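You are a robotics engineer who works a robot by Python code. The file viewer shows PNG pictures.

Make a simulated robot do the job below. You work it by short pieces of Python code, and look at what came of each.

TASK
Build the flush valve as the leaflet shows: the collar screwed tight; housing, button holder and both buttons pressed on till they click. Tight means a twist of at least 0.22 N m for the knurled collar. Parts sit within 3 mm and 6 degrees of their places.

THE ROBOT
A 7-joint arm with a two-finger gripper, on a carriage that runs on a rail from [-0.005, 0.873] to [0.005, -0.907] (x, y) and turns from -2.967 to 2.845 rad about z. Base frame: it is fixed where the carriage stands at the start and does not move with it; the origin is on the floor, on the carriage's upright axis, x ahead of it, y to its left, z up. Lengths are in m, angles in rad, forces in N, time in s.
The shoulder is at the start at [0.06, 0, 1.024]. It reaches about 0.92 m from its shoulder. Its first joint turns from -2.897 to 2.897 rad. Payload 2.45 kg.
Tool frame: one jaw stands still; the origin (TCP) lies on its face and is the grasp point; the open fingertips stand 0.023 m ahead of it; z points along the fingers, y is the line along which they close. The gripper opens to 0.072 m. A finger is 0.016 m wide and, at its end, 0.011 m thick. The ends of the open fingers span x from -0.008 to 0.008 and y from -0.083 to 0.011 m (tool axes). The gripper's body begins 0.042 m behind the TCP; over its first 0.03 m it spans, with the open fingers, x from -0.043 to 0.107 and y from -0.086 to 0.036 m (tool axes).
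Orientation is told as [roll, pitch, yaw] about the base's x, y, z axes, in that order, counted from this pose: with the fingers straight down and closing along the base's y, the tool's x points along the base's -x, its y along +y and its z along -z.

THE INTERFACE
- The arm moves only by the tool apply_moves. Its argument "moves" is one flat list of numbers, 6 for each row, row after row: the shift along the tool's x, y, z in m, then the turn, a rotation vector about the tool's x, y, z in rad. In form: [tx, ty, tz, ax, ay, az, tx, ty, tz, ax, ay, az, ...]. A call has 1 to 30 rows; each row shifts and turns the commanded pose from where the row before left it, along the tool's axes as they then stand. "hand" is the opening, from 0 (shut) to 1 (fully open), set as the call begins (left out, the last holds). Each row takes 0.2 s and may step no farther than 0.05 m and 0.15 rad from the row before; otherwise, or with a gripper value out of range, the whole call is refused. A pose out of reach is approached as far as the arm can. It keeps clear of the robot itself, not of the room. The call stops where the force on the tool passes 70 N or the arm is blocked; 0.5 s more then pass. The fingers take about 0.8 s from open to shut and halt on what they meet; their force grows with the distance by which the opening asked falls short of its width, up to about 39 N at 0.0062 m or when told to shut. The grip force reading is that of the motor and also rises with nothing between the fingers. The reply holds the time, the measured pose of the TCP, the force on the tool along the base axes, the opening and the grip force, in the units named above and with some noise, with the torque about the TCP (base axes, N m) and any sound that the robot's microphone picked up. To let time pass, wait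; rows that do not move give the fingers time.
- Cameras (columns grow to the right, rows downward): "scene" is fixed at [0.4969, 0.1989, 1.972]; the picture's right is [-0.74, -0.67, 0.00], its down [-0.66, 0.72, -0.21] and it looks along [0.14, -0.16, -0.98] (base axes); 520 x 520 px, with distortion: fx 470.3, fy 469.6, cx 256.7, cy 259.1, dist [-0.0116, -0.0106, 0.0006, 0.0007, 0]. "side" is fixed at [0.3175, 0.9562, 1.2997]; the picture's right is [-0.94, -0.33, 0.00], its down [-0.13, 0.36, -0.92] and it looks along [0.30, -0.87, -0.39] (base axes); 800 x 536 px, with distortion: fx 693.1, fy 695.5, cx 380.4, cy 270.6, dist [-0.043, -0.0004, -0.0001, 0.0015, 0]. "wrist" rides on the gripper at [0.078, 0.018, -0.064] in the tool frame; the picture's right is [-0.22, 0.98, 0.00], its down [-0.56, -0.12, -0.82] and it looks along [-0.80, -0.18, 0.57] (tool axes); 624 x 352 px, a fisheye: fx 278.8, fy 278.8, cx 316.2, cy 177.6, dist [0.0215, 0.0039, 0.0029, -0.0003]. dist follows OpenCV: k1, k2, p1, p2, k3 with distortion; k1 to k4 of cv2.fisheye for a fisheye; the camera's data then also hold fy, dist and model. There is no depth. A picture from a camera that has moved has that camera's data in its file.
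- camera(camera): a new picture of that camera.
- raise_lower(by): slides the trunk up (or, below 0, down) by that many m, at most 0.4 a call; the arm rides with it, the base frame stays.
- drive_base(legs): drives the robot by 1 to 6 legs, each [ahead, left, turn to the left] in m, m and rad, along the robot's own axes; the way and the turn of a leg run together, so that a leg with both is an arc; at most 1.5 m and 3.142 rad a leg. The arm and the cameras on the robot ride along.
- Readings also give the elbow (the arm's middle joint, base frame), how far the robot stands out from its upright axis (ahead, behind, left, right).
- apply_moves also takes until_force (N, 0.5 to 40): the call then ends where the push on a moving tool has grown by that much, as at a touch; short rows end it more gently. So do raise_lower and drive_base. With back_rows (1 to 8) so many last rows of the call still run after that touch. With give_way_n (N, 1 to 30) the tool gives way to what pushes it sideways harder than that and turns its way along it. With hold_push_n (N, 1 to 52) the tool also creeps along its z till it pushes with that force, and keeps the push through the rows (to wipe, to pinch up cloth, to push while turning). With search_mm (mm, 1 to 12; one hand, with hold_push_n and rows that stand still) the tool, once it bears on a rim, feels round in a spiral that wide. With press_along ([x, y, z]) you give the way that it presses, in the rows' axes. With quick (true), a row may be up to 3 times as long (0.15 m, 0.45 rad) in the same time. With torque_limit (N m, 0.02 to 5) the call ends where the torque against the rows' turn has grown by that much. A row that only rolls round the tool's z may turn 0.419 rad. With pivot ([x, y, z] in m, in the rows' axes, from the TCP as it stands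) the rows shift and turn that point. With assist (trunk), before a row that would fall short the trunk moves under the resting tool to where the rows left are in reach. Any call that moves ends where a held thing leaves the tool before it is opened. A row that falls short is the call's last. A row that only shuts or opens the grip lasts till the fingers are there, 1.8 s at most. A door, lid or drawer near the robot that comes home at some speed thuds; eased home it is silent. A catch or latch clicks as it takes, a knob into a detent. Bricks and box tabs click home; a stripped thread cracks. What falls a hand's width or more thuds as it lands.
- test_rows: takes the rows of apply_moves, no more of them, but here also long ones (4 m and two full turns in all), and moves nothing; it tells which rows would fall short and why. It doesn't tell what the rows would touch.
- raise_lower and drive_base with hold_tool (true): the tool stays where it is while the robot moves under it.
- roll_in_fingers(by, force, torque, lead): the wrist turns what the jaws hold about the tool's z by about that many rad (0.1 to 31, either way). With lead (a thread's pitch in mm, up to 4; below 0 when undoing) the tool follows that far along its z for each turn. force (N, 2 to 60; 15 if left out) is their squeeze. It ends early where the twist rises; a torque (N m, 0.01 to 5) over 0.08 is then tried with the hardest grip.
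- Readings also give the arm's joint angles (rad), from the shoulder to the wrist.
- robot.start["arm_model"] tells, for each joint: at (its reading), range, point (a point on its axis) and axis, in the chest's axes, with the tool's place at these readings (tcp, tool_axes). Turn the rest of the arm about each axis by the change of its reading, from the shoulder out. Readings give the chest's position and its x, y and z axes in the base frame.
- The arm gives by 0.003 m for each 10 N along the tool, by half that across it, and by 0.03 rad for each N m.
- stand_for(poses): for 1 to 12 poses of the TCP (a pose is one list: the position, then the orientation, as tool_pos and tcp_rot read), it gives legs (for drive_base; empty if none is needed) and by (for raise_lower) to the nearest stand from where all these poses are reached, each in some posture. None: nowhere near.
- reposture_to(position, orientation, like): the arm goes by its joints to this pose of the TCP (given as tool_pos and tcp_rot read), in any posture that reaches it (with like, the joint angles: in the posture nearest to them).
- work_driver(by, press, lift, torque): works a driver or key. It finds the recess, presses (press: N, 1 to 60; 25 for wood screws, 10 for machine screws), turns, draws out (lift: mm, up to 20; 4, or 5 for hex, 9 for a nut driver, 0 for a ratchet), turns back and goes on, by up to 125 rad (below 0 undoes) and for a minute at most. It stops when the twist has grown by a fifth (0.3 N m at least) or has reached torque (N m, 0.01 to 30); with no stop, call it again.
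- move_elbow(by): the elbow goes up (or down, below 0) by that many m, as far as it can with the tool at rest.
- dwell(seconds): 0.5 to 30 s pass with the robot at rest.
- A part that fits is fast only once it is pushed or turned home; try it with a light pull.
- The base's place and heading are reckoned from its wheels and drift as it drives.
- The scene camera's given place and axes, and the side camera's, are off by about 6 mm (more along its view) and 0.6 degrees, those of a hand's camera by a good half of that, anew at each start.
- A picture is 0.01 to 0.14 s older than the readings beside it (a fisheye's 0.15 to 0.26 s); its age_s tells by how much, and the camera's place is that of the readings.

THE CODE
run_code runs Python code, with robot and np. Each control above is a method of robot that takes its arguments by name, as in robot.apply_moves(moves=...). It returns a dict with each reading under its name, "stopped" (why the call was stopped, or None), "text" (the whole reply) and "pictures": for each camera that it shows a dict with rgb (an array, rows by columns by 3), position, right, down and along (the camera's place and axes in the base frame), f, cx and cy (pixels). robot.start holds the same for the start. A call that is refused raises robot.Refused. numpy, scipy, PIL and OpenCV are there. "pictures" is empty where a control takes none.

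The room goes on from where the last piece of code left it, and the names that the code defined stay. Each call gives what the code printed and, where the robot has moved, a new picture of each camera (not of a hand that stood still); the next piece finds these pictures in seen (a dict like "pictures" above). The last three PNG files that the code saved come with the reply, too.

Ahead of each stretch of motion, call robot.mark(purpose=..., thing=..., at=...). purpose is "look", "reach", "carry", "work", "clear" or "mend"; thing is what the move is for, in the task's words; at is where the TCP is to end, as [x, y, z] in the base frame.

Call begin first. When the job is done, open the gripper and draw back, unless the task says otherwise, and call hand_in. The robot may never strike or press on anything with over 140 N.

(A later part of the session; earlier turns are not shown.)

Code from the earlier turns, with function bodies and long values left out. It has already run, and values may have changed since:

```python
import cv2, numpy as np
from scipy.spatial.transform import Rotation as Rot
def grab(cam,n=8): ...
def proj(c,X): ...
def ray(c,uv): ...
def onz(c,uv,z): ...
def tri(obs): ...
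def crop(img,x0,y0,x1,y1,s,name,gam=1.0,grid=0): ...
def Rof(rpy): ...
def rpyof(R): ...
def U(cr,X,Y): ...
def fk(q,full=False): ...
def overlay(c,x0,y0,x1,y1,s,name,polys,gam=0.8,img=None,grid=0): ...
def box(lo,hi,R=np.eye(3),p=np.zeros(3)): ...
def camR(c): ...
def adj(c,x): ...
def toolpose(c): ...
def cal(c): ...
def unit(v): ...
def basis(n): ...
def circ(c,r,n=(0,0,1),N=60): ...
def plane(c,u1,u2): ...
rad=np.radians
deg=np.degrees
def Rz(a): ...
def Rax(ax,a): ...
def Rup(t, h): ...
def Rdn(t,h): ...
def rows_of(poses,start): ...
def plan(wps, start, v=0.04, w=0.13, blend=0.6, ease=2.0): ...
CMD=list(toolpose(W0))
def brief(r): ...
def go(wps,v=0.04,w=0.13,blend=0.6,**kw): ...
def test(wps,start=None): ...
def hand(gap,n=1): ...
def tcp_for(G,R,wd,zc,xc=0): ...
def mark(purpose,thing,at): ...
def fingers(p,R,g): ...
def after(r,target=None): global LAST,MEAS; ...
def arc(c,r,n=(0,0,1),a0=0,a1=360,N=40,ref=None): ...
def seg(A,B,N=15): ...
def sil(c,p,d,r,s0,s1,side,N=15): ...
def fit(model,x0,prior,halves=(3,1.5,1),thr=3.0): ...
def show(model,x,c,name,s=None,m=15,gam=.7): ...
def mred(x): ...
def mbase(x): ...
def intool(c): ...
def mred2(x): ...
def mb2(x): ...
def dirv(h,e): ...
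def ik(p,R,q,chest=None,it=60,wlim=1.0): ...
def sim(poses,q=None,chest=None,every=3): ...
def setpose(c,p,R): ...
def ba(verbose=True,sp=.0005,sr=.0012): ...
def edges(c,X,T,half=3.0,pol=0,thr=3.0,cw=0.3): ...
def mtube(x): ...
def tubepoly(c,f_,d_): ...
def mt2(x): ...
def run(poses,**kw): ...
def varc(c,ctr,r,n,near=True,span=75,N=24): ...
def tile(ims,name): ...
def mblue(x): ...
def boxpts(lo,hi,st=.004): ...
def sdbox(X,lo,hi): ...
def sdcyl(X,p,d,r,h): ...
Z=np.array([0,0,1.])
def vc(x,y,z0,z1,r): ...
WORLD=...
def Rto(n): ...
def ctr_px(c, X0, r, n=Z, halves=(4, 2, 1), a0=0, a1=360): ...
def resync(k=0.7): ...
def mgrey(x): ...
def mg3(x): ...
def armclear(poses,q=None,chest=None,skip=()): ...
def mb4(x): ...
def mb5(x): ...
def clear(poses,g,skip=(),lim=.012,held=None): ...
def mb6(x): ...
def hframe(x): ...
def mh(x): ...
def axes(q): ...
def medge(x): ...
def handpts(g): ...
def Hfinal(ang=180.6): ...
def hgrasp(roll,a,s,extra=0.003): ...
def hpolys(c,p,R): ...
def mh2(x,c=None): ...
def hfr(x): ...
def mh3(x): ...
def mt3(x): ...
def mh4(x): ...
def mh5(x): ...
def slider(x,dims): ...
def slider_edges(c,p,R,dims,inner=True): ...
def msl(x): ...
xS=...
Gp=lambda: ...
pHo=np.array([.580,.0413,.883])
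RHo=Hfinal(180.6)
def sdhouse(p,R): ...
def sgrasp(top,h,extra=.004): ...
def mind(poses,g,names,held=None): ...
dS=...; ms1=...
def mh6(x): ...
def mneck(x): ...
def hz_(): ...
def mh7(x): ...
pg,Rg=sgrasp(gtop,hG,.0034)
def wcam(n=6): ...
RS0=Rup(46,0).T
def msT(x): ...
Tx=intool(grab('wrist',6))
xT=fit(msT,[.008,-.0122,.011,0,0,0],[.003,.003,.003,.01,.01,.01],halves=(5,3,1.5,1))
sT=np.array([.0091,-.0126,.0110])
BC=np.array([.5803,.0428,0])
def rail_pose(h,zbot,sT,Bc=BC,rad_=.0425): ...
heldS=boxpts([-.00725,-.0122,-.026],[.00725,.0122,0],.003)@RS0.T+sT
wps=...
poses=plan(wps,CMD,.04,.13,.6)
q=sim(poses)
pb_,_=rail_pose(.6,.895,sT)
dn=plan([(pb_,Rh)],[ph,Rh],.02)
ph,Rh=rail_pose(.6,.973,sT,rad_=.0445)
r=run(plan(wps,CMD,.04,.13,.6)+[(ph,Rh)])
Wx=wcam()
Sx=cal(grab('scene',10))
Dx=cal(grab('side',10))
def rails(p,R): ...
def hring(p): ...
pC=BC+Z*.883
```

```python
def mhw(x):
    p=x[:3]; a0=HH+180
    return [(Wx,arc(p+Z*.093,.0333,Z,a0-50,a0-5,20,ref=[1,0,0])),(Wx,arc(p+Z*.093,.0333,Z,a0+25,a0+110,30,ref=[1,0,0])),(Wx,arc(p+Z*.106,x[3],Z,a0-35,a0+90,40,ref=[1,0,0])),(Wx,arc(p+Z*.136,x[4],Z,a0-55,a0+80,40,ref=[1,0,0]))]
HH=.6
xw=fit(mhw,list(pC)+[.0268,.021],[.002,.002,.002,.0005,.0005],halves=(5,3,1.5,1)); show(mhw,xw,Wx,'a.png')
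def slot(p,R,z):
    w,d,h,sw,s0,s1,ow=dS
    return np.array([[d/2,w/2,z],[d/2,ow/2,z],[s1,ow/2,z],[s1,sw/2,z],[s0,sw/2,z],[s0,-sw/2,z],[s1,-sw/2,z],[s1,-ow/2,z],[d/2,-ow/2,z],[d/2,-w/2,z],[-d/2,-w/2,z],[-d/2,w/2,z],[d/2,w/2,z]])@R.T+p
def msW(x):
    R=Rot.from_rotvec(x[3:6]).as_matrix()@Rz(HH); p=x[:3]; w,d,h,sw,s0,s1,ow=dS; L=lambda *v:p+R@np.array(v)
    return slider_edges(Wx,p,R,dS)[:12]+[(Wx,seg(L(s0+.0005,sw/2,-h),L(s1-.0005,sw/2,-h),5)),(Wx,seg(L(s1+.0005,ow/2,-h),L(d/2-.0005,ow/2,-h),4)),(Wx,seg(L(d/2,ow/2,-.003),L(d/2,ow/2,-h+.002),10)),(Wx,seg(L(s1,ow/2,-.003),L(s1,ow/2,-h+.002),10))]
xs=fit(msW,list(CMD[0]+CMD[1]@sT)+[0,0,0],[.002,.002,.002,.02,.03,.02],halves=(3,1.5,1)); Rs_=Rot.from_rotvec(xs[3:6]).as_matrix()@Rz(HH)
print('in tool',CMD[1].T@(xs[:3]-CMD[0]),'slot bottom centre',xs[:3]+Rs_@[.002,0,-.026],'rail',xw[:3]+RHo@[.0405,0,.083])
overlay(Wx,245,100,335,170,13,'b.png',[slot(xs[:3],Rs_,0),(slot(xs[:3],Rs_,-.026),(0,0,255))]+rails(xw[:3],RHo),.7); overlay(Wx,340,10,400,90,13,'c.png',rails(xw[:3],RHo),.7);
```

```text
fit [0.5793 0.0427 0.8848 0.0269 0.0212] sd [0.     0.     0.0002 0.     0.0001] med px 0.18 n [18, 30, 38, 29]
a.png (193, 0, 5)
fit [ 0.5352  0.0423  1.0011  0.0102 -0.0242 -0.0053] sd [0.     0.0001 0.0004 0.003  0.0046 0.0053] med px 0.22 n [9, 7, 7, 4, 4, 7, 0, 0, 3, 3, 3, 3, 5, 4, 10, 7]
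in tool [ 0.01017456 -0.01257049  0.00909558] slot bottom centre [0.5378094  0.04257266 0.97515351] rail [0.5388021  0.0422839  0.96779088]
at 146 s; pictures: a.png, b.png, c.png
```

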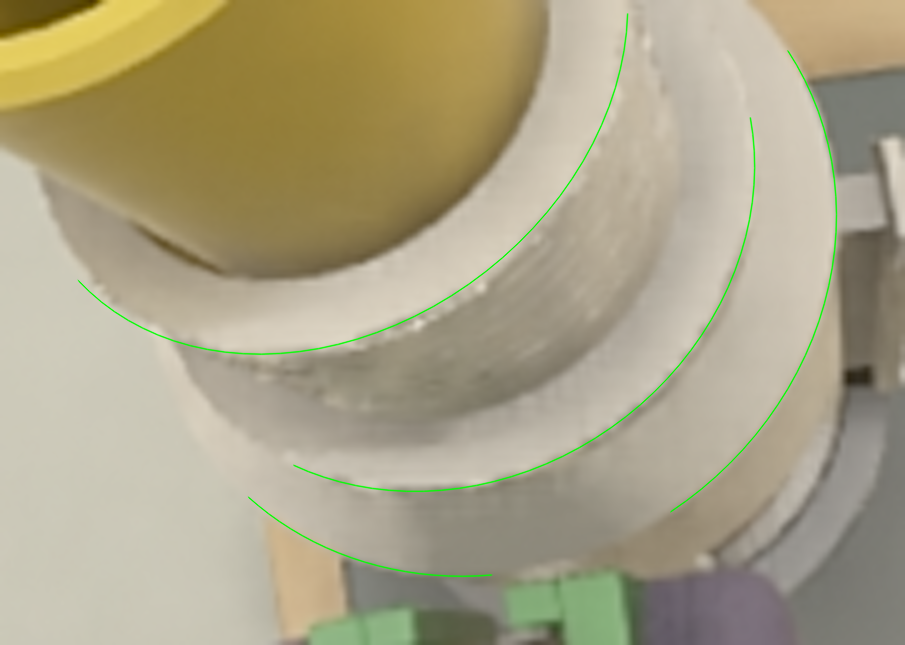

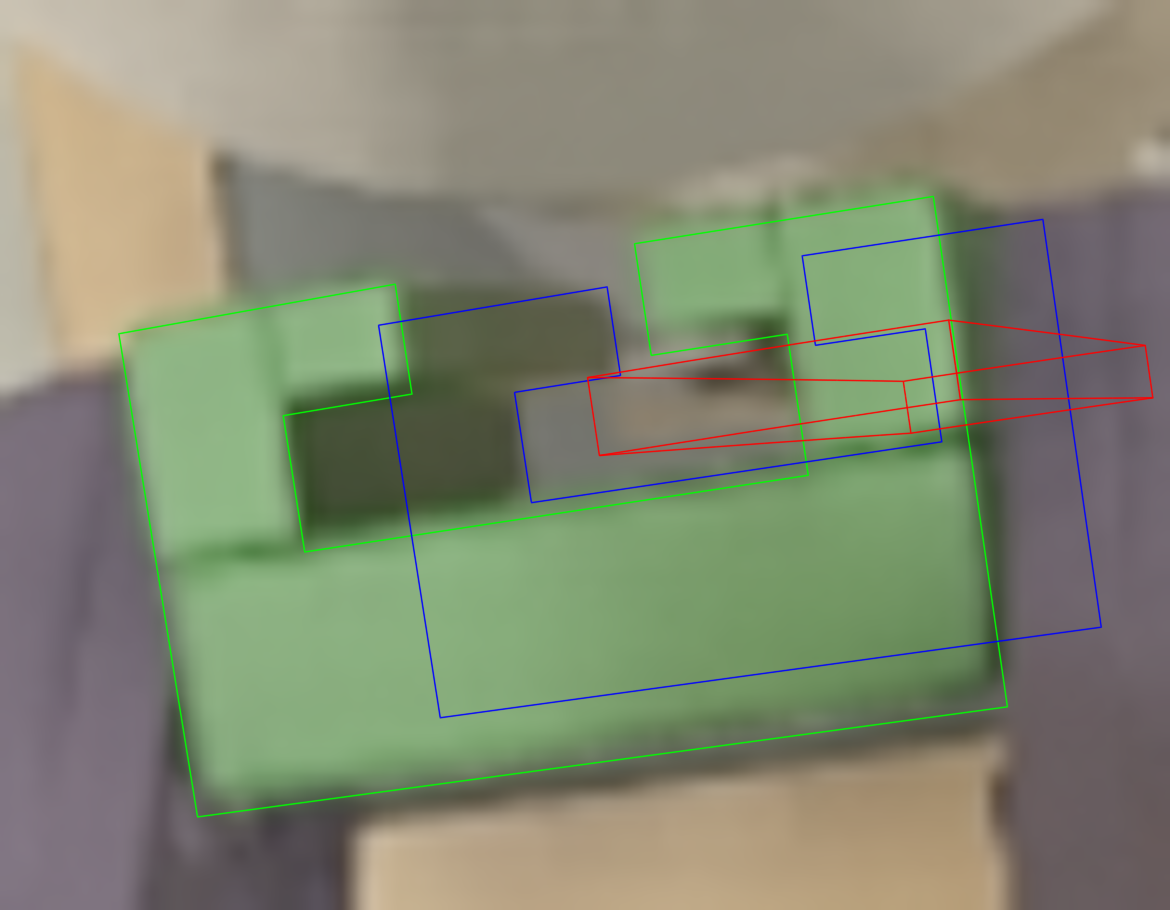

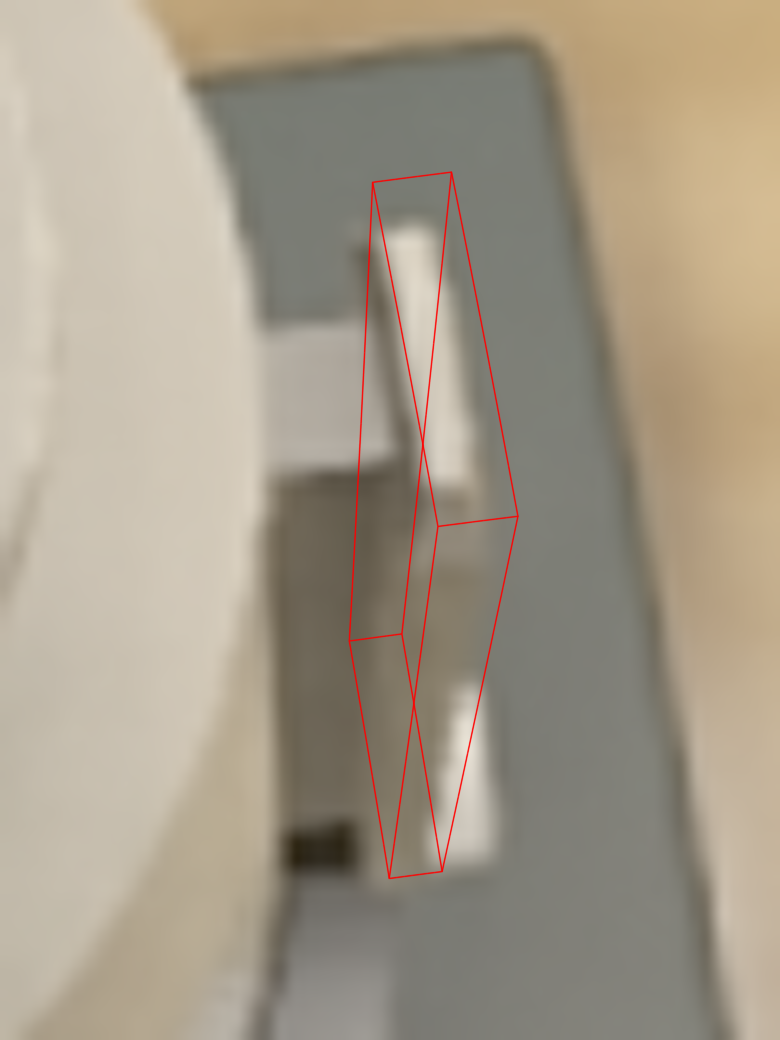

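```python
p1=CMD[0]+[.0012,-.0003,-.002]
r=run([(p1,Rh),(p1-Z*.003,Rh)]+[(p1-Z*(.003+.004*i),Rh) for i in range(1,7)],until_force=4); print(r.get('heard'))
Wx=wcam(); Dx=cal(grab('side',10))
xw=fit(mhw,xw,[.002,.002,.002,.0001,.0001],halves=(5,3,1.5,1))
crop(Wx,220,60,380,180,7,'b.png',.8); crop(Dx,400,190,500,290,9,'c.png',.8);
```

```text
time_s: 148.1 | tool_pos: [0.5217, 0.0291, 0.9695] | tcp_rot: [0.005, 0.803, -3.128] | wrist_force: [-0.1, 0.2, 0.0] | moment: [0.02, -0.02, 0.01] | finger_gap: 0.0241 | grasp_force: 38.8 | joint angles: [-0.04, 0.934, 1.154, 1.96, 1.698, -1.517, 2.501] | joints allow a turn about the tool's z of: [0.524, -5.585] | chest position: [0.0022, -0.3054, 1.021]
  meas [0.5239 0.0298 0.9706] err mm [ 1.   0.5 -0.5] deg [-0.2  -0.08 -0.08]
None
fit [0.5792 0.0429 0.8814 0.0267 0.021 ] sd [0.     0.     0.0001 0.     0.    ] med px 0.19 n [13, 23, 34, 26]
at 148 s; pictures: scene, wrist, side, b.png, c.png
```

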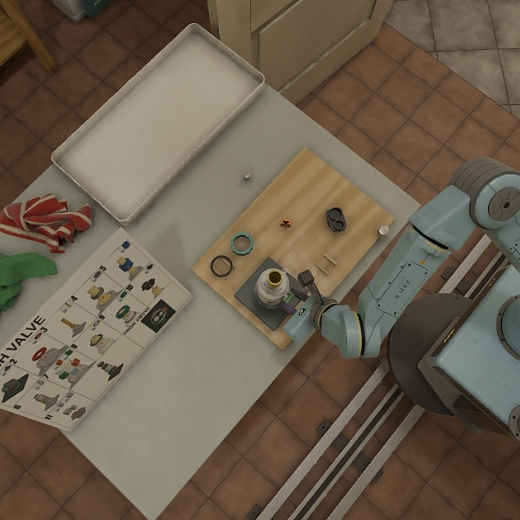

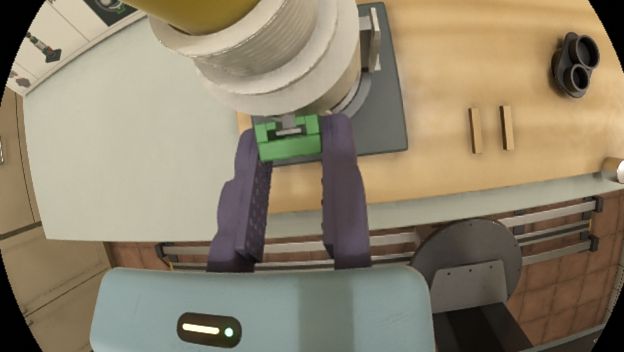

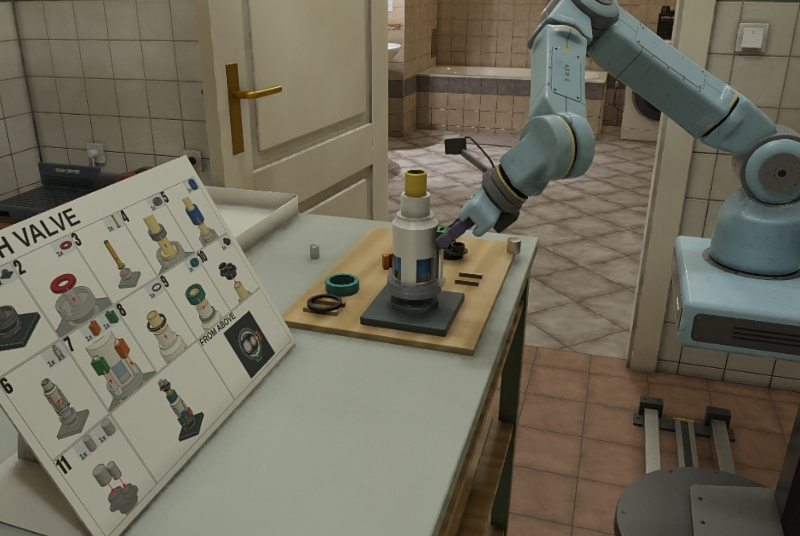

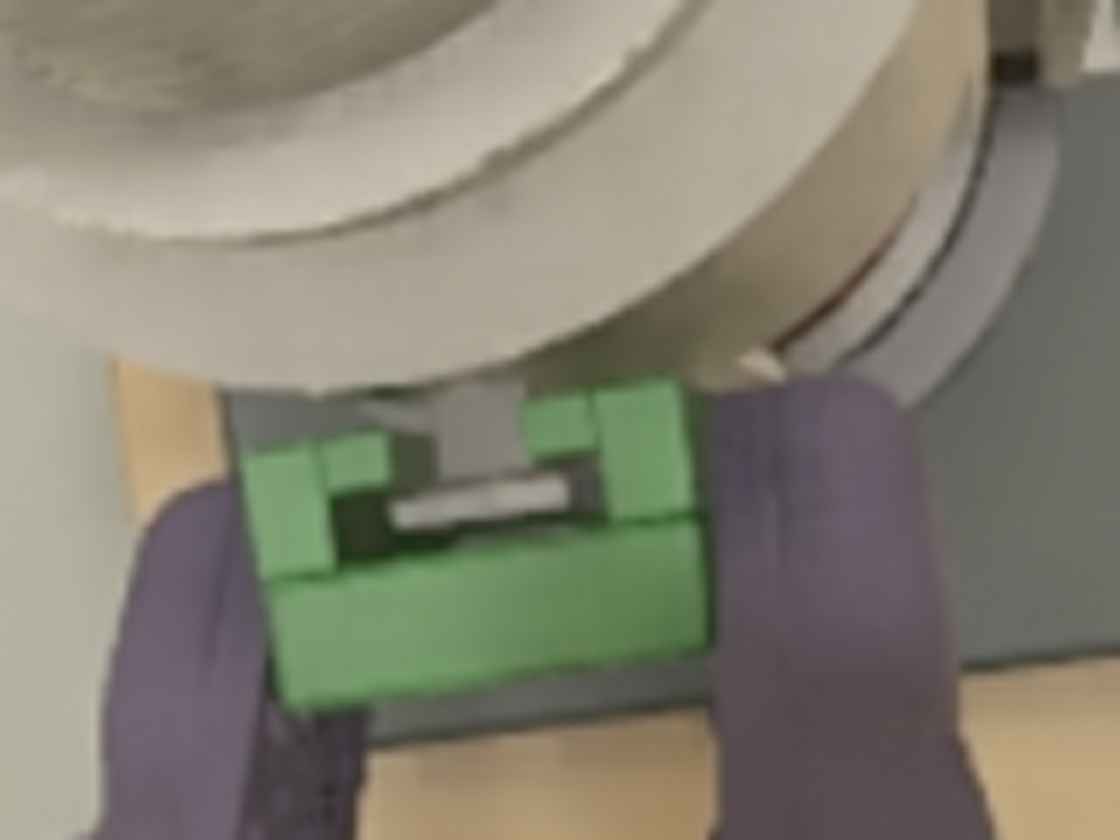

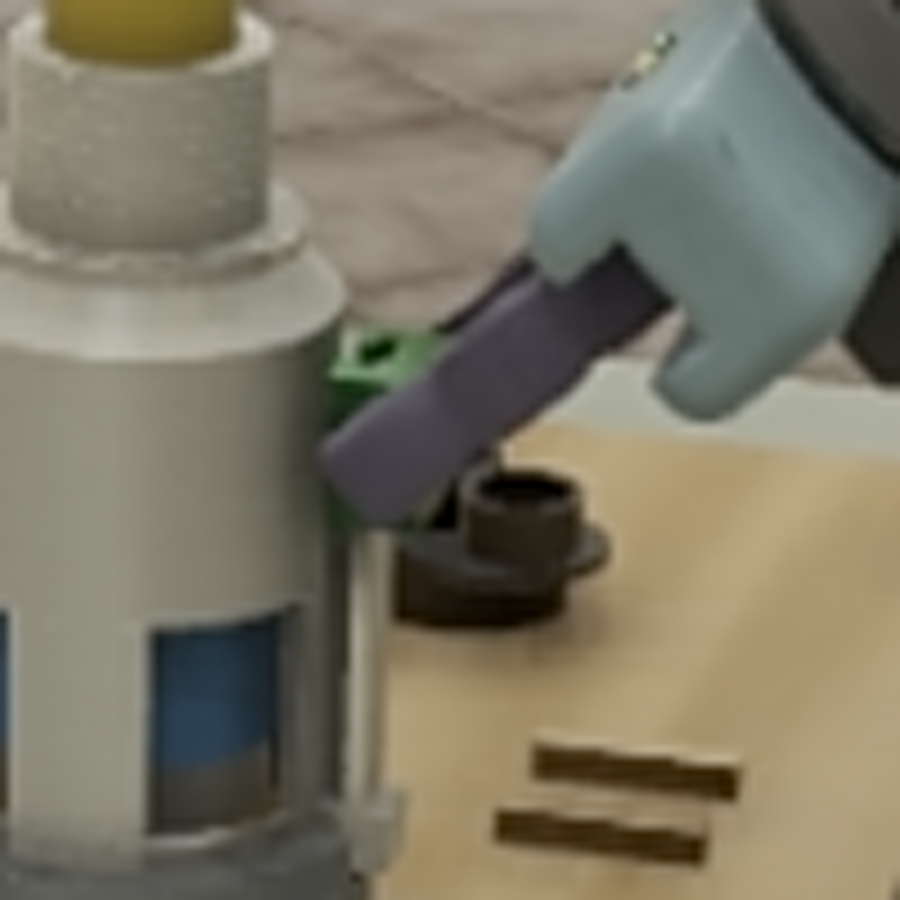

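```python
p1=CMD[0].copy()
ds=np.cumsum([.005]*8+[.003,.003,.002,.002,.0015,.0015])
r=run([(p1-Z*d,Rh) for d in ds],until_force=3); print(r.get('heard'),p1[2]-MEAS[0][2])
Wx=wcam(); Dx=cal(grab('side',10))
crop(Wx,220,60,380,180,7,'b.png',.8); crop(Dx,390,225,490,325,9,'c.png',.8);
```

```text
time_s: 151.5 | tool_pos: [0.5229, 0.0291, 0.9193] | tcp_rot: [0.003, 0.802, -3.129] | wrist_force: [-0.4, -0.2, 0.6] | moment: [0.02, 0.01, -0.03] | finger_gap: 0.0241 | grasp_force: 38.7 | joint angles: [-0.08, 1.012, 1.073, 1.977, 1.597, -1.518, 2.595] | joints allow a turn about the tool's z of: [0.349, -5.585] | chest position: [0.0021, -0.3054, 1.0215] | stopped in row 14: the force on the tool changed by as much as was asked; the commanded pose now lies on the row's line, as far along as the tool got
  meas [0.5236 0.0309 0.9202] err mm [0.7 1.6 2.1] deg [-0.08 -0.05 -0.03]
  STOP: stopped in row 14: the force on the tool changed by as much as was asked; the commanded pose now lies on the row's line, as far along as the tool got [0.5236 0.0309 0.9202]
  CMD [0.5229 0.0293 0.9197]
None 0.05089309778055362
at 152 s; pictures: scene, wrist, side, b.png, c.png
```

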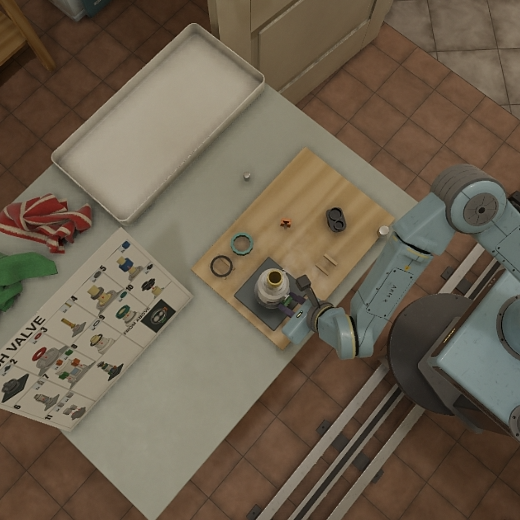

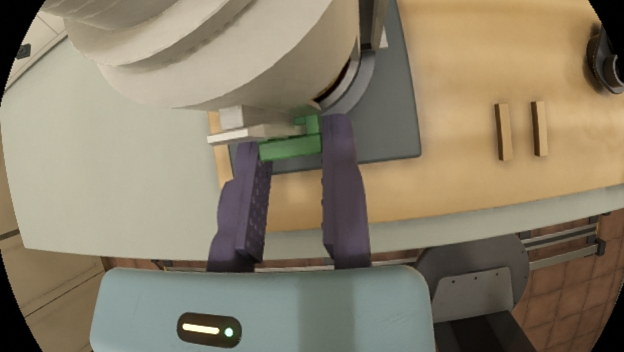

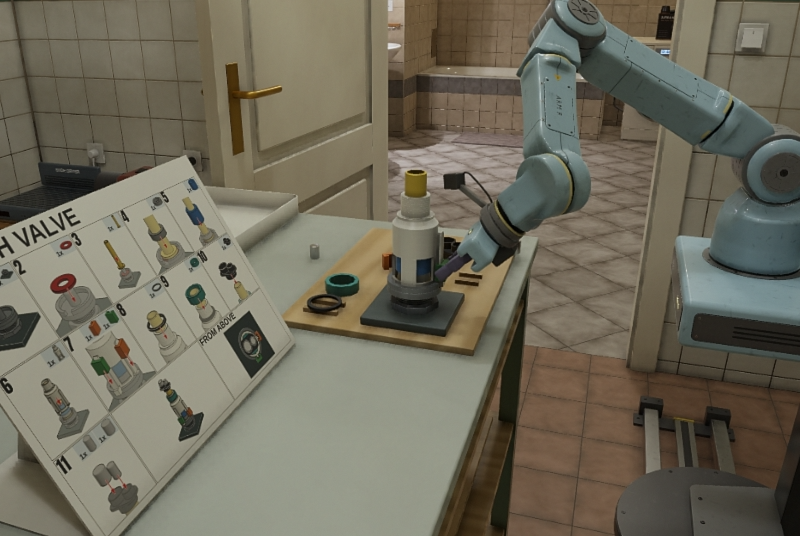

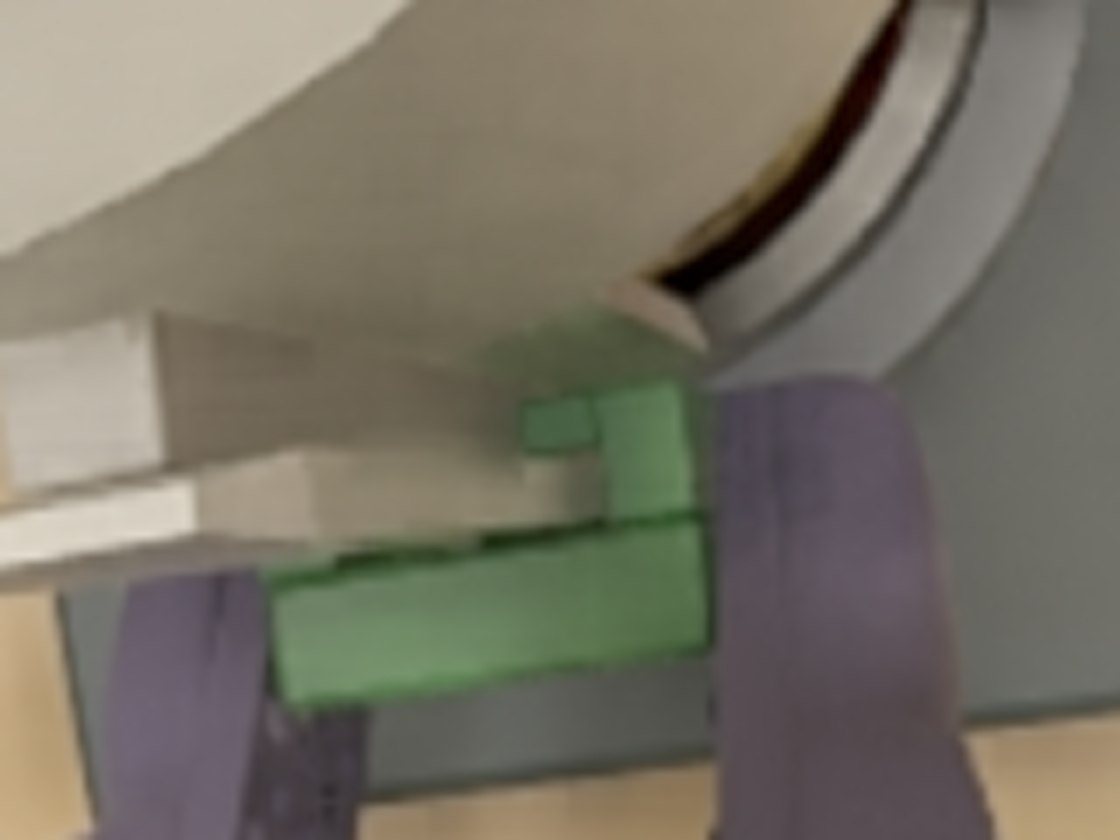

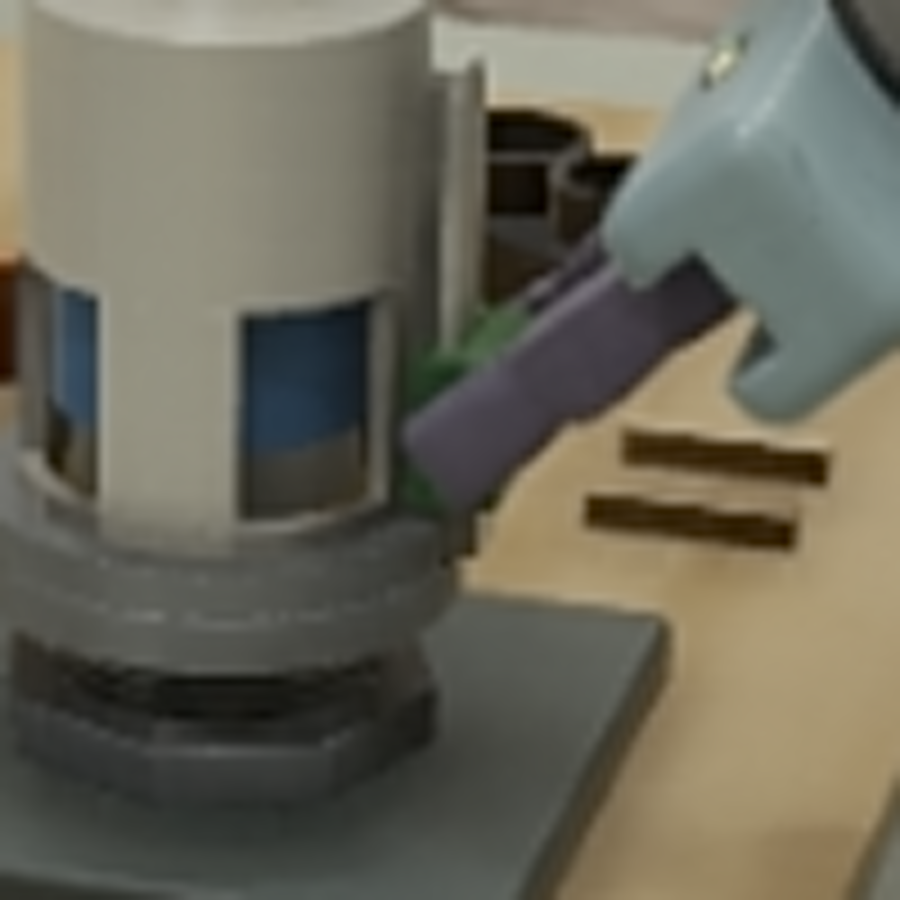

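```python
Sx=cal(grab('scene',10))
pol=[X for c,(X,T) in slider_edges(Sx,xS[4:7],Rz(deg(xS[7])),dS)]
overlay(Sx,266,203,306,243,20,'a.png',pol,.8)
hO=123.7; otop=xS[4:7]+[.0005,.0015,0]; po,Ro=sgrasp(otop,hO,.007)
hov=po-Ro[:,2]*.03+Z*.012
p0=CMD[0].copy(); pa=p0+Rh[:,1]*.002-Rh[:,2]*.003
wps=[(pa-Rh[:,2]*.045,Rh,.03),(np.array([.52,-.07,.97]),Rup(42,30)),(np.array([.62,-.14,.955]),Rup(42,80)),(hov+Z*.025,Rup(46,118)),(hov,Ro,.02)]
poses=[(pa,Rh)]+plan(wps,[pa,Rh],.04,.135,.6)+[(hov,Ro)]
WORLD.pop('green',None)
clear(poses,.038,lim=.02); armclear(poses); q=sim(poses); clear([(po,Ro)],.038,lim=.02); test(wps+[(po,Ro)])
```

```text
{'fix-seat': (13.8, 0), 'fix-housing': (6.3, 0), 'mov-seat': (16.9, 0), 'mov-housing': (11.4, 0), 'cam-housing': (19.6, 0), 'fix-orange': (19.2, 20)} 22
arm {} [ 0.15  1.75  2.18  0.66  2.68 -2.37 -0.67]
0 [-0.07  1.    1.08  1.99  1.6  -1.51  2.6 ] err 0.0 dq 0.01 elbow [0.41 0.06 0.2 ]
3 [ 0.02  0.92  1.16  2.1   1.61 -1.46  2.53] err 0.0 dq 0.08 elbow [0.39 0.03 0.23]
6 [ 0.43  1.    1.38  2.21  1.41 -1.12  1.91] err 0.0 dq 0.24 elbow [ 0.39 -0.11  0.21]
9 [ 0.63  1.16  1.46  2.07  1.57 -0.8   1.  ] err 0.0 dq 0.34 elbow [ 0.39 -0.19  0.16]
12 [ 0.67  1.44  1.63  1.79  2.12 -1.02  0.07] err 0.0 dq 0.26 elbow [ 0.4  -0.22  0.06]
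15 [ 0.53  1.6   1.76  1.39  2.51 -1.47 -0.46] err 0.0 dq 0.17 elbow [ 0.43 -0.17 -0.01]
18 [ 0.25  1.69  1.97  0.8   2.74 -2.11 -0.7 ] err 0.0 dq 0.22 elbow [ 0.46 -0.06 -0.03]
21 [ 0.15  1.75  2.18  0.66  2.68 -2.37 -0.67] err 0.0 dq 0.06 elbow [ 0.46 -0.03 -0.05]
{'fix-table': (17.9, 0), 'fix-board': (6.3, 0), 'fix-orange': (2.3, 0), 'mov-table': (17.9, 0), 'mov-board': (6.3, 0), 'mov-orange': (5.7, 0)} 1
every row is in reach
at 152 s; pictures: scene, wrist, side, a.png
```

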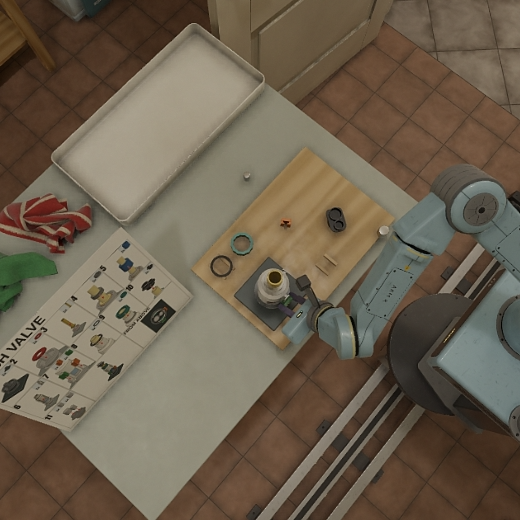

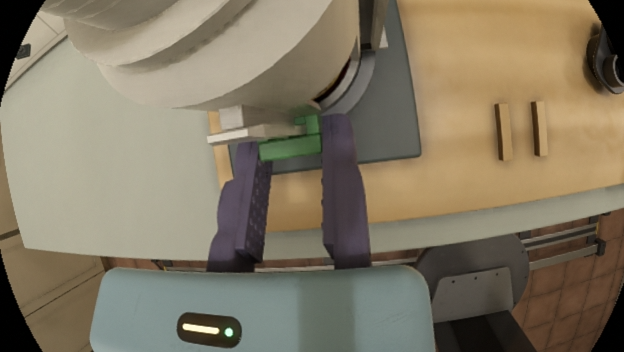

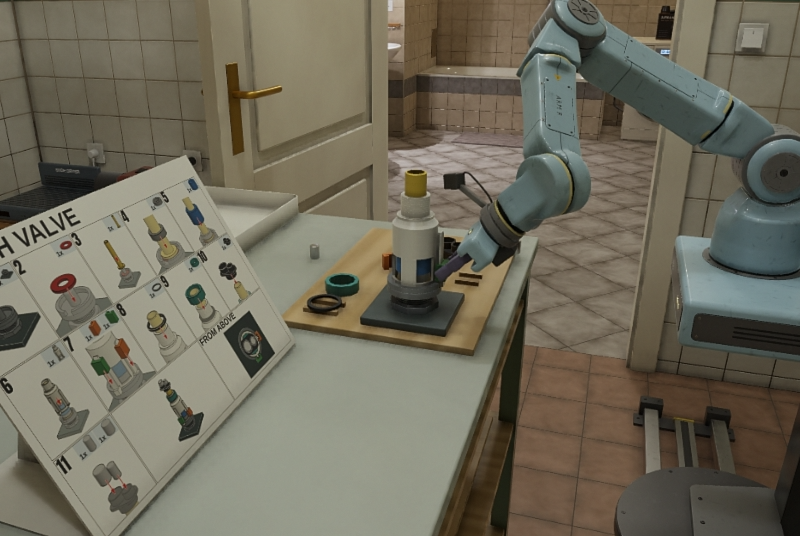

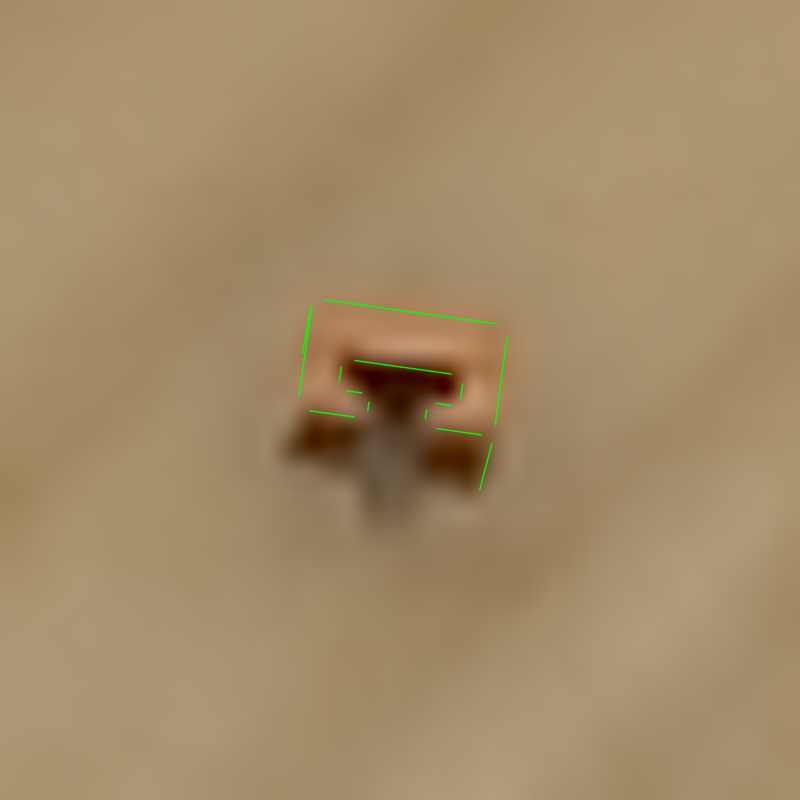

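```python
mark('clear','green slider',wps[0][0])
r=hand(.038); print(r.get('heard'))
r=run(poses[:3]); print(r.get('heard'))
mark('reach','orange slider',po)
r=run(poses[3:15]); print(r.get('heard'),r['elbow'] if 'elbow' in r else [l for l in r['text'].split('\n') if l.startswith('elbow')])
el=fk(np.array(r['joint angles']),True)[1][3]+np.array(r['chest position']); print(el)
if not r['stopped'] and el[2]>.99:
    r=run(poses[15:]); print([l for l in r['text'].split('\n') if l.startswith('elbow')])
    Wx=wcam(); x=fit(ms1,list(otop)+[rad(hO)],[.003,.003,.002,.05],halves=(6,3,1.5,1)); show(ms1,x,Wx,'a.png',m=40); print(deg(x[3]))
```

```text
time_s: 152.1 | tool_pos: [0.5228, 0.0291, 0.9192] | tcp_rot: [0.003, 0.802, -3.129] | wrist_force: [-0.9, 0.3, 0.3] | mean force: [-0.16, -0.02, -0.1] | moment: [0.06, 0.0, 0.0] | finger_gap: 0.038 | grasp_force: 0.1 | joint angles: [-0.08, 1.012, 1.073, 1.977, 1.597, -1.518, 2.595] | joints allow a turn about the tool's z of: [0.349, -5.585] | chest position: [0.0014, -0.3051, 1.0211]
  meas [0.5235 0.0309 0.9202] err mm [0.6 1.6 0.5] deg [-0.08 -0.04 -0.03]
None
time_s: 153.2 | tool_pos: [0.4982, 0.0241, 0.9421] | tcp_rot: [0.0, 0.804, -3.121] | wrist_force: [-0.2, 0.2, 0.3] | moment: [-0.02, -0.01, -0.03] | finger_gap: 0.038 | grasp_force: 0.0 | joint angles: [-0.077, 0.935, 1.096, 2.044, 1.651, -1.511, 2.618] | joints allow a turn about the tool's z of: [0.349, -5.585] | chest position: [0.0016, -0.3051, 1.0211]
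  meas [0.499  0.0253 0.942 ] err mm [-0.7  0.3 -1.2] deg [-0.11 -0.13 -0.13]
None
time_s: 156.0 | tool_pos: [0.6396, -0.1394, 0.9449] | tcp_rot: [-0.006, 0.75, -1.59] | wrist_force: [0.0, 0.1, -0.3] | moment: [-0.05, -0.02, 0.02] | finger_gap: 0.038 | grasp_force: 0.0 | joint angles: [0.59, 1.541, 1.679, 1.541, 2.41, -1.264, -0.349] | joints allow a turn about the tool's z of: [3.665, -3.142] | chest position: [0.002, -0.3052, 1.0241]
  meas [ 0.6393 -0.1377  0.9456] err mm [-0.2  1.  -0.4] deg [0.22 0.02 0.01]
None [0.42, -0.4999, 1.0447]
[ 0.42017598 -0.49919219  1.04018768]
time_s: 157.8 | tool_pos: [0.7025, -0.1347, 0.8922] | tcp_rot: [0.009, 0.8, -0.977] | wrist_force: [0.5, 0.2, -0.3] | moment: [-0.01, 0.01, -0.01] | finger_gap: 0.038 | grasp_force: 0.1 | joint angles: [0.188, 1.686, 1.934, 0.679, 2.803, -2.203, -0.803] | joints allow a turn about the tool's z of: [3.84, -2.443] | chest position: [0.0019, -0.3059, 1.0222]
  meas [ 0.6995 -0.1357  0.8932] err mm [-3.3 -1.1  1. ] deg [ 0.09 -0.33 -0.06]
['elbow: [0.4631, -0.3498, 0.988]']
fit [ 0.67   -0.1169  0.8581  2.1376] sd [0.0001 0.     0.0005 0.0082] med px 0.27 n [10, 7, 8, 4, 3, 8, 3, 3, 3, 3, 3, 3, 7, 10]
a.png (225, 42, 7)
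122.47404803959118
at 158 s; pictures: scene, wrist, side, a.png
```

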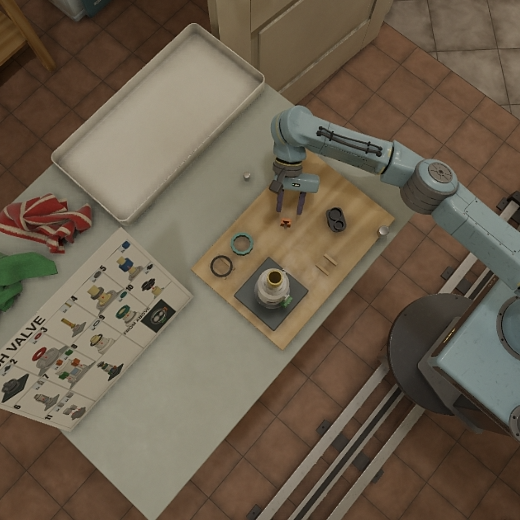

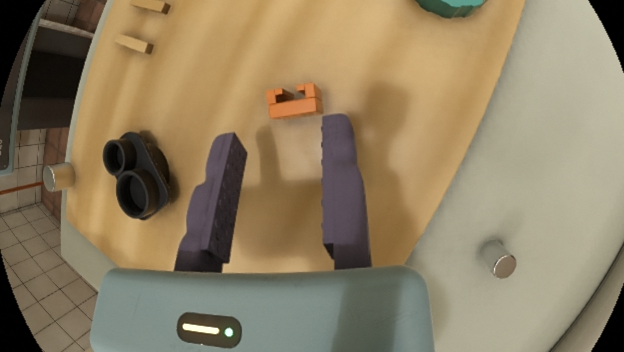

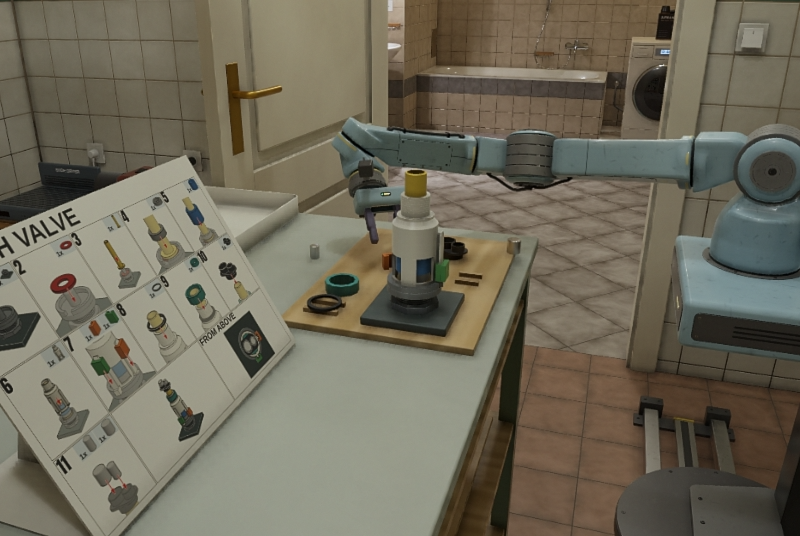

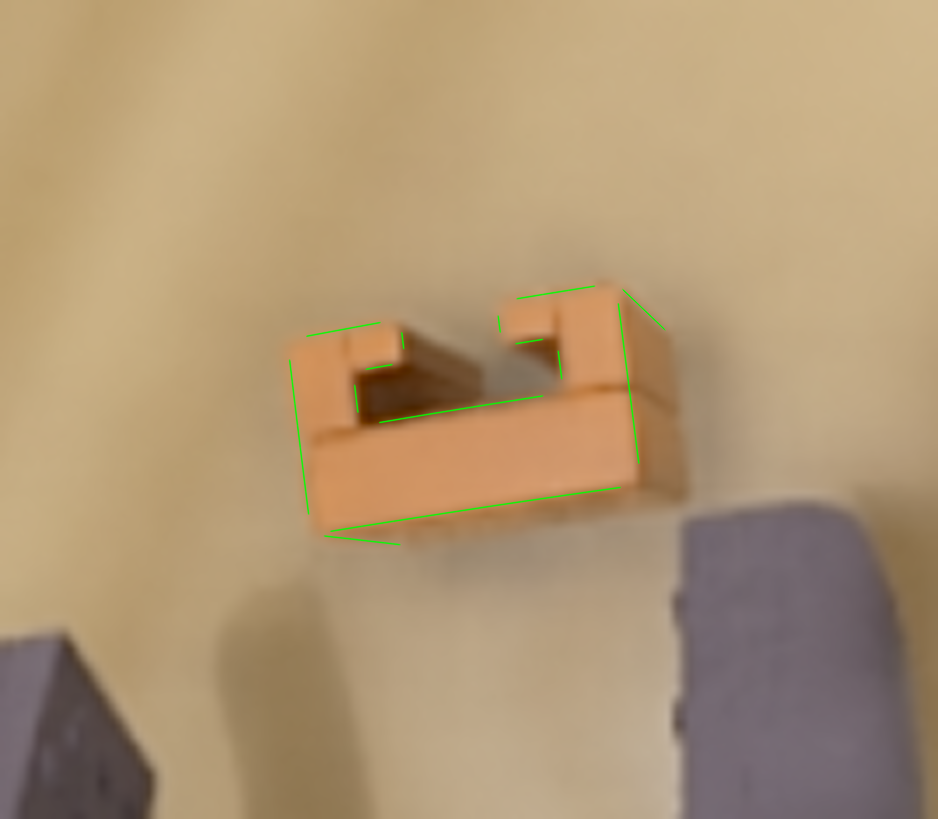

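```python
WH2=Wx
hO=123.1; otop=np.array([.6700,-.1168,.8578]); po1,Ro=sgrasp(otop,hO,.008); po,_=sgrasp(otop,hO,.004)
poses=plan([(po1,Ro)],CMD,.02,.13,.5); poses[-1]=(po1*.6+po*.4,Ro); poses.append((po,Ro))
r=run(poses); print(r['elbow'])
Wx=wcam(); x=fit(ms1,list(otop)+[rad(hO)],[.003,.003,.002,.05],halves=(5,3,1.5,1)); s_=Ro.T@(x[:3]-po); print(s_)
if not r['stopped'] and np.linalg.norm(x[:2]-otop[:2])<.003:
    r=hand(0)
    Wx=wcam(); HH=hO
    xs=fit(msW,list(CMD[0]+CMD[1]@sT)+[0,0,0],[.002,.002,.002,.02,.03,.02],halves=(4,2,1.5,1)); show(msW,xs,Wx,'a.png',m=30); print('in tool',CMD[1].T@(xs[:3]-CMD[0]))
```

```text
time_s: 159.1 | tool_pos: [0.6891, -0.1212, 0.8586] | tcp_rot: [0.005, 0.801, -0.987] | wrist_force: [0.1, -0.2, 0.3] | moment: [0.0, 0.0, -0.02] | finger_gap: 0.038 | grasp_force: 0.1 | joint angles: [0.209, 1.775, 1.99, 0.805, 2.672, -2.128, -0.78] | joints allow a turn about the tool's z of: [3.84, -2.443] | chest position: [0.0021, -0.3062, 1.0216]
  meas [ 0.6892 -0.1192  0.8594] err mm [ 0.1  1.2 -0.2] deg [ 0.05 -0.24 -0.03]
[0.4629, -0.3575, 0.9553]
fit [ 0.6683 -0.1168  0.8566  2.156 ] sd [0.0001 0.0001 0.0004 0.0046] med px 0.37 n [10, 8, 8, 2, 4, 8, 3, 3, 3, 3, 3, 3, 6, 10]
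[ 0.00781163 -0.01542051  0.01239737]
time_s: 159.9 | tool_pos: [0.6892, -0.1212, 0.8585] | tcp_rot: [0.005, 0.801, -0.987] | wrist_force: [0.1, 0.8, 0.7] | mean force: [0.09, -0.21, 0.31] | moment: [0.0, 0.0, -0.01] | finger_gap: 0.0239 | grasp_force: 38.9 | joint angles: [0.209, 1.775, 1.99, 0.805, 2.672, -2.128, -0.78] | joints allow a turn about the tool's z of: [3.84, -2.443] | chest position: [0.0021, -0.3061, 1.0216]
  meas [ 0.6893 -0.1192  0.8594] err mm [ 0.2  1.2 -0.2] deg [ 0.04 -0.23 -0.04]
fit [ 0.671  -0.1162  0.8582 -0.0064  0.0098  0.0308] sd [0.0001 0.0001 0.0004 0.004  0.0038 0.0075] med px 0.26 n [9, 8, 6, 1, 4, 8, 3, 3, 3, 3, 3, 3, 4, 4, 10, 9]
a.png (225, 85, 7)
in tool [ 0.00831278 -0.01279466  0.0106202 ]
at 160 s; pictures: scene, wrist, side, a.png
```

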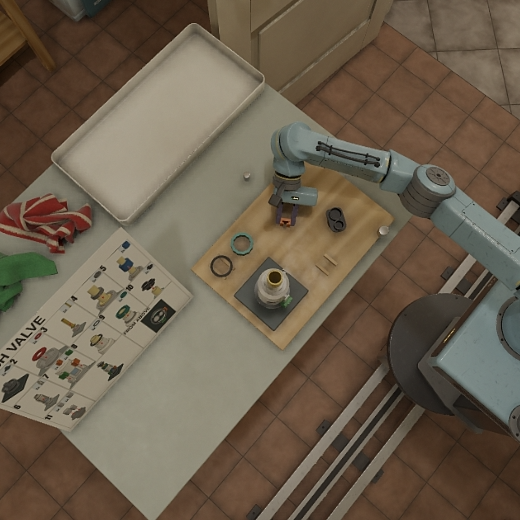

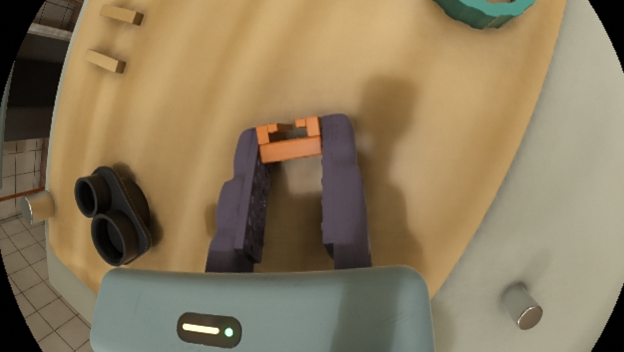

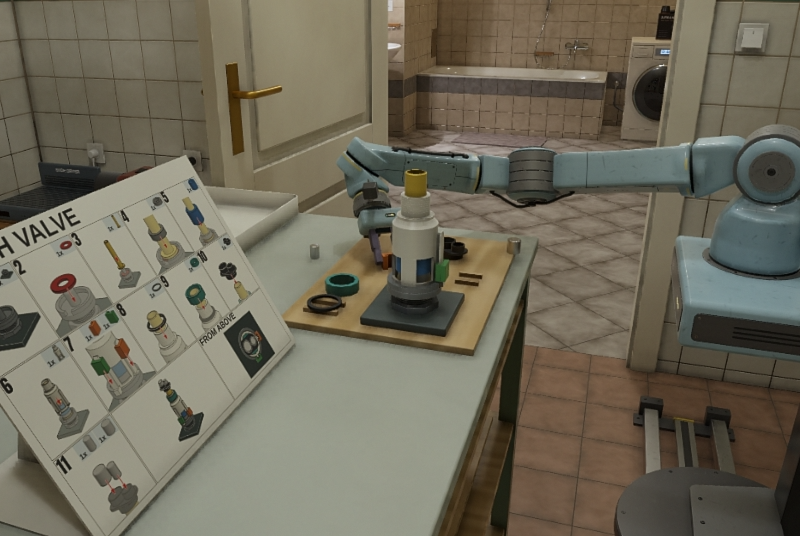

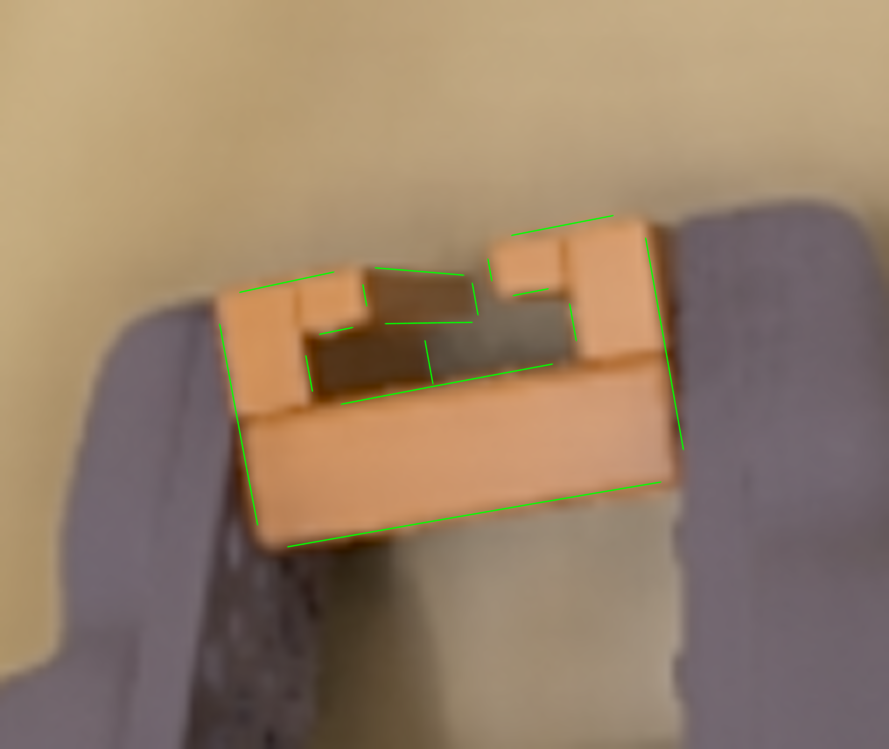

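```python
sTo=np.array([.0084,-.0127,.0107]); BC=np.array([.5797,.0420,0])
ph,Rh=rail_pose(90.6,.9735,sTo,BC,.045); pb_,_=rail_pose(90.6,.894,sTo,BC)
wps=[(CMD[0]+np.array([-.003,0,.04]),Ro,.03),(np.array([.625,-.07,.985]),Rup(46,98)),(ph+[.003,-.012,.004],Rh),(ph,Rh,.012)]
poses=plan(wps,CMD,.04,.13,.6)+[(ph,Rh)]
WORLD.pop('orange',None)
clear(poses,.024,held=heldS,lim=.02); q=armclear(poses); sim(poses)
dn=plan([(pb_,Rh)],[ph,Rh],.02); clear(dn,.036,lim=.02); armclear(dn,q); sim(dn,q)
mark('carry','orange slider',pb_)
r=run(poses); print(r.get('heard'))
Wx=wcam(); HH=90.6
xw=fit(mhw,list(BC+Z*.883)+[.0268,.021],[.002,.002,.002,.0002,.0002],halves=(7,4,2,1)); show(mhw,xw,Wx,'a.png')
xs=fit(msW,list(CMD[0]+CMD[1]@sTo)+[0,0,0],[.001,.001,.001,.02,.02,.02],halves=(2,1.5,1)); Rs_=Rot.from_rotvec(xs[3:6]).as_matrix()@Rz(HH)
print('in tool',CMD[1].T@(xs[:3]-CMD[0]),'slot bottom centre',xs[:3]+Rs_@[.002,0,-.026],'rail',xw[:3]+RHo@[0,.0403,.083])
overlay(Wx,245,100,335,170,13,'b.png',[slot(xs[:3],Rs_,0),(slot(xs[:3],Rs_,-.026),(0,0,255))]+rails(xw[:3],RHo),.7);
```

```text
{'fix-board': (15.2, 0), 'mov-board': (15.2, 0), 'held-board': (9.8, 0), 'held-housing': (3.0, 8), 'fix-housing': (10.9, 8), 'mov-housing': (10.7, 8)} 10
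arm {} [ 0.3   1.76  2.12  1.6   2.14 -1.63  0.15]
0 [ 0.21  1.78  2.05  0.81  2.66 -2.18 -0.73] err 0.0 dq 0.06 elbow [ 0.46 -0.05 -0.07]
3 [ 0.3   1.8   2.15  1.21  2.49 -1.97 -0.35] err 0.0 dq 0.19 elbow [ 0.45 -0.09 -0.07]
6 [ 0.32  1.76  2.13  1.58  2.18 -1.66  0.11] err 0.0 dq 0.13 elbow [ 0.45 -0.1  -0.06]
9 [ 0.3   1.76  2.12  1.6   2.14 -1.63  0.15] err 0.0 dq 0.0 elbow [ 0.45 -0.09 -0.06]
{'fix-housing': (2.2, 5), 'mov-housing': (7.5, 5), 'fix-seat': (11.1, 5), 'mov-seat': (13.4, 5), 'cam-housing': (15.5, 5)} 6
arm {} [ 0.35  1.84  1.97  1.64  2.03 -1.46  0.03]
0 [ 0.3   1.77  2.12  1.61  2.13 -1.63  0.15] err 0.0 dq 0.01 elbow [ 0.45 -0.09 -0.06]
3 [ 0.33  1.84  2.04  1.64  2.05 -1.54  0.08] err 0.0 dq 0.04 elbow [ 0.45 -0.1  -0.09]
5 [ 0.35  1.84  1.97  1.64  2.03 -1.46  0.03] err 0.0 dq 0.04 elbow [ 0.44 -0.1  -0.09]
time_s: 162.1 | tool_pos: [0.5931, -0.0171, 1.0006] | tcp_rot: [-0.002, 0.805, -1.563] | wrist_force: [0.0, 0.1, -0.5] | moment: [0.0, 0.03, 0.01] | finger_gap: 0.0239 | grasp_force: 38.7 | joint angles: [0.358, 1.648, 1.962, 1.607, 2.19, -1.426, 0.049] | joints allow a turn about the tool's z of: [3.665, -3.316] | chest position: [0.002, -0.3061, 1.0219]
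  meas [ 0.5933 -0.0158  1.0011] err mm [0.3 0.6 0.3] deg [ 0.24  0.13 -0.18]
None
fit [0.5777 0.0422 0.8832 0.0266 0.0211] sd [0.0001 0.0001 0.0003 0.0001 0.0001] med px 0.28 n [20, 21, 39, 28]
a.png (191, 0, 5)
fit [ 0.5803 -0.0032  0.9999  0.0211  0.0093 -0.0017] sd [0.0001 0.     0.0003 0.0036 0.0036 0.0053] med px 0.15 n [10, 7, 6, 4, 4, 8, 3, 3, 3, 3, 3, 3, 5, 4, 10, 4]
in tool [ 0.00851455 -0.01256423  0.010263  ] slot bottom centre [ 0.5800519  -0.0006825   0.97393525] rail [0.57814004 0.0018746  0.96617334]
at 162 s; pictures: scene, wrist, side, a.png, b.png
```

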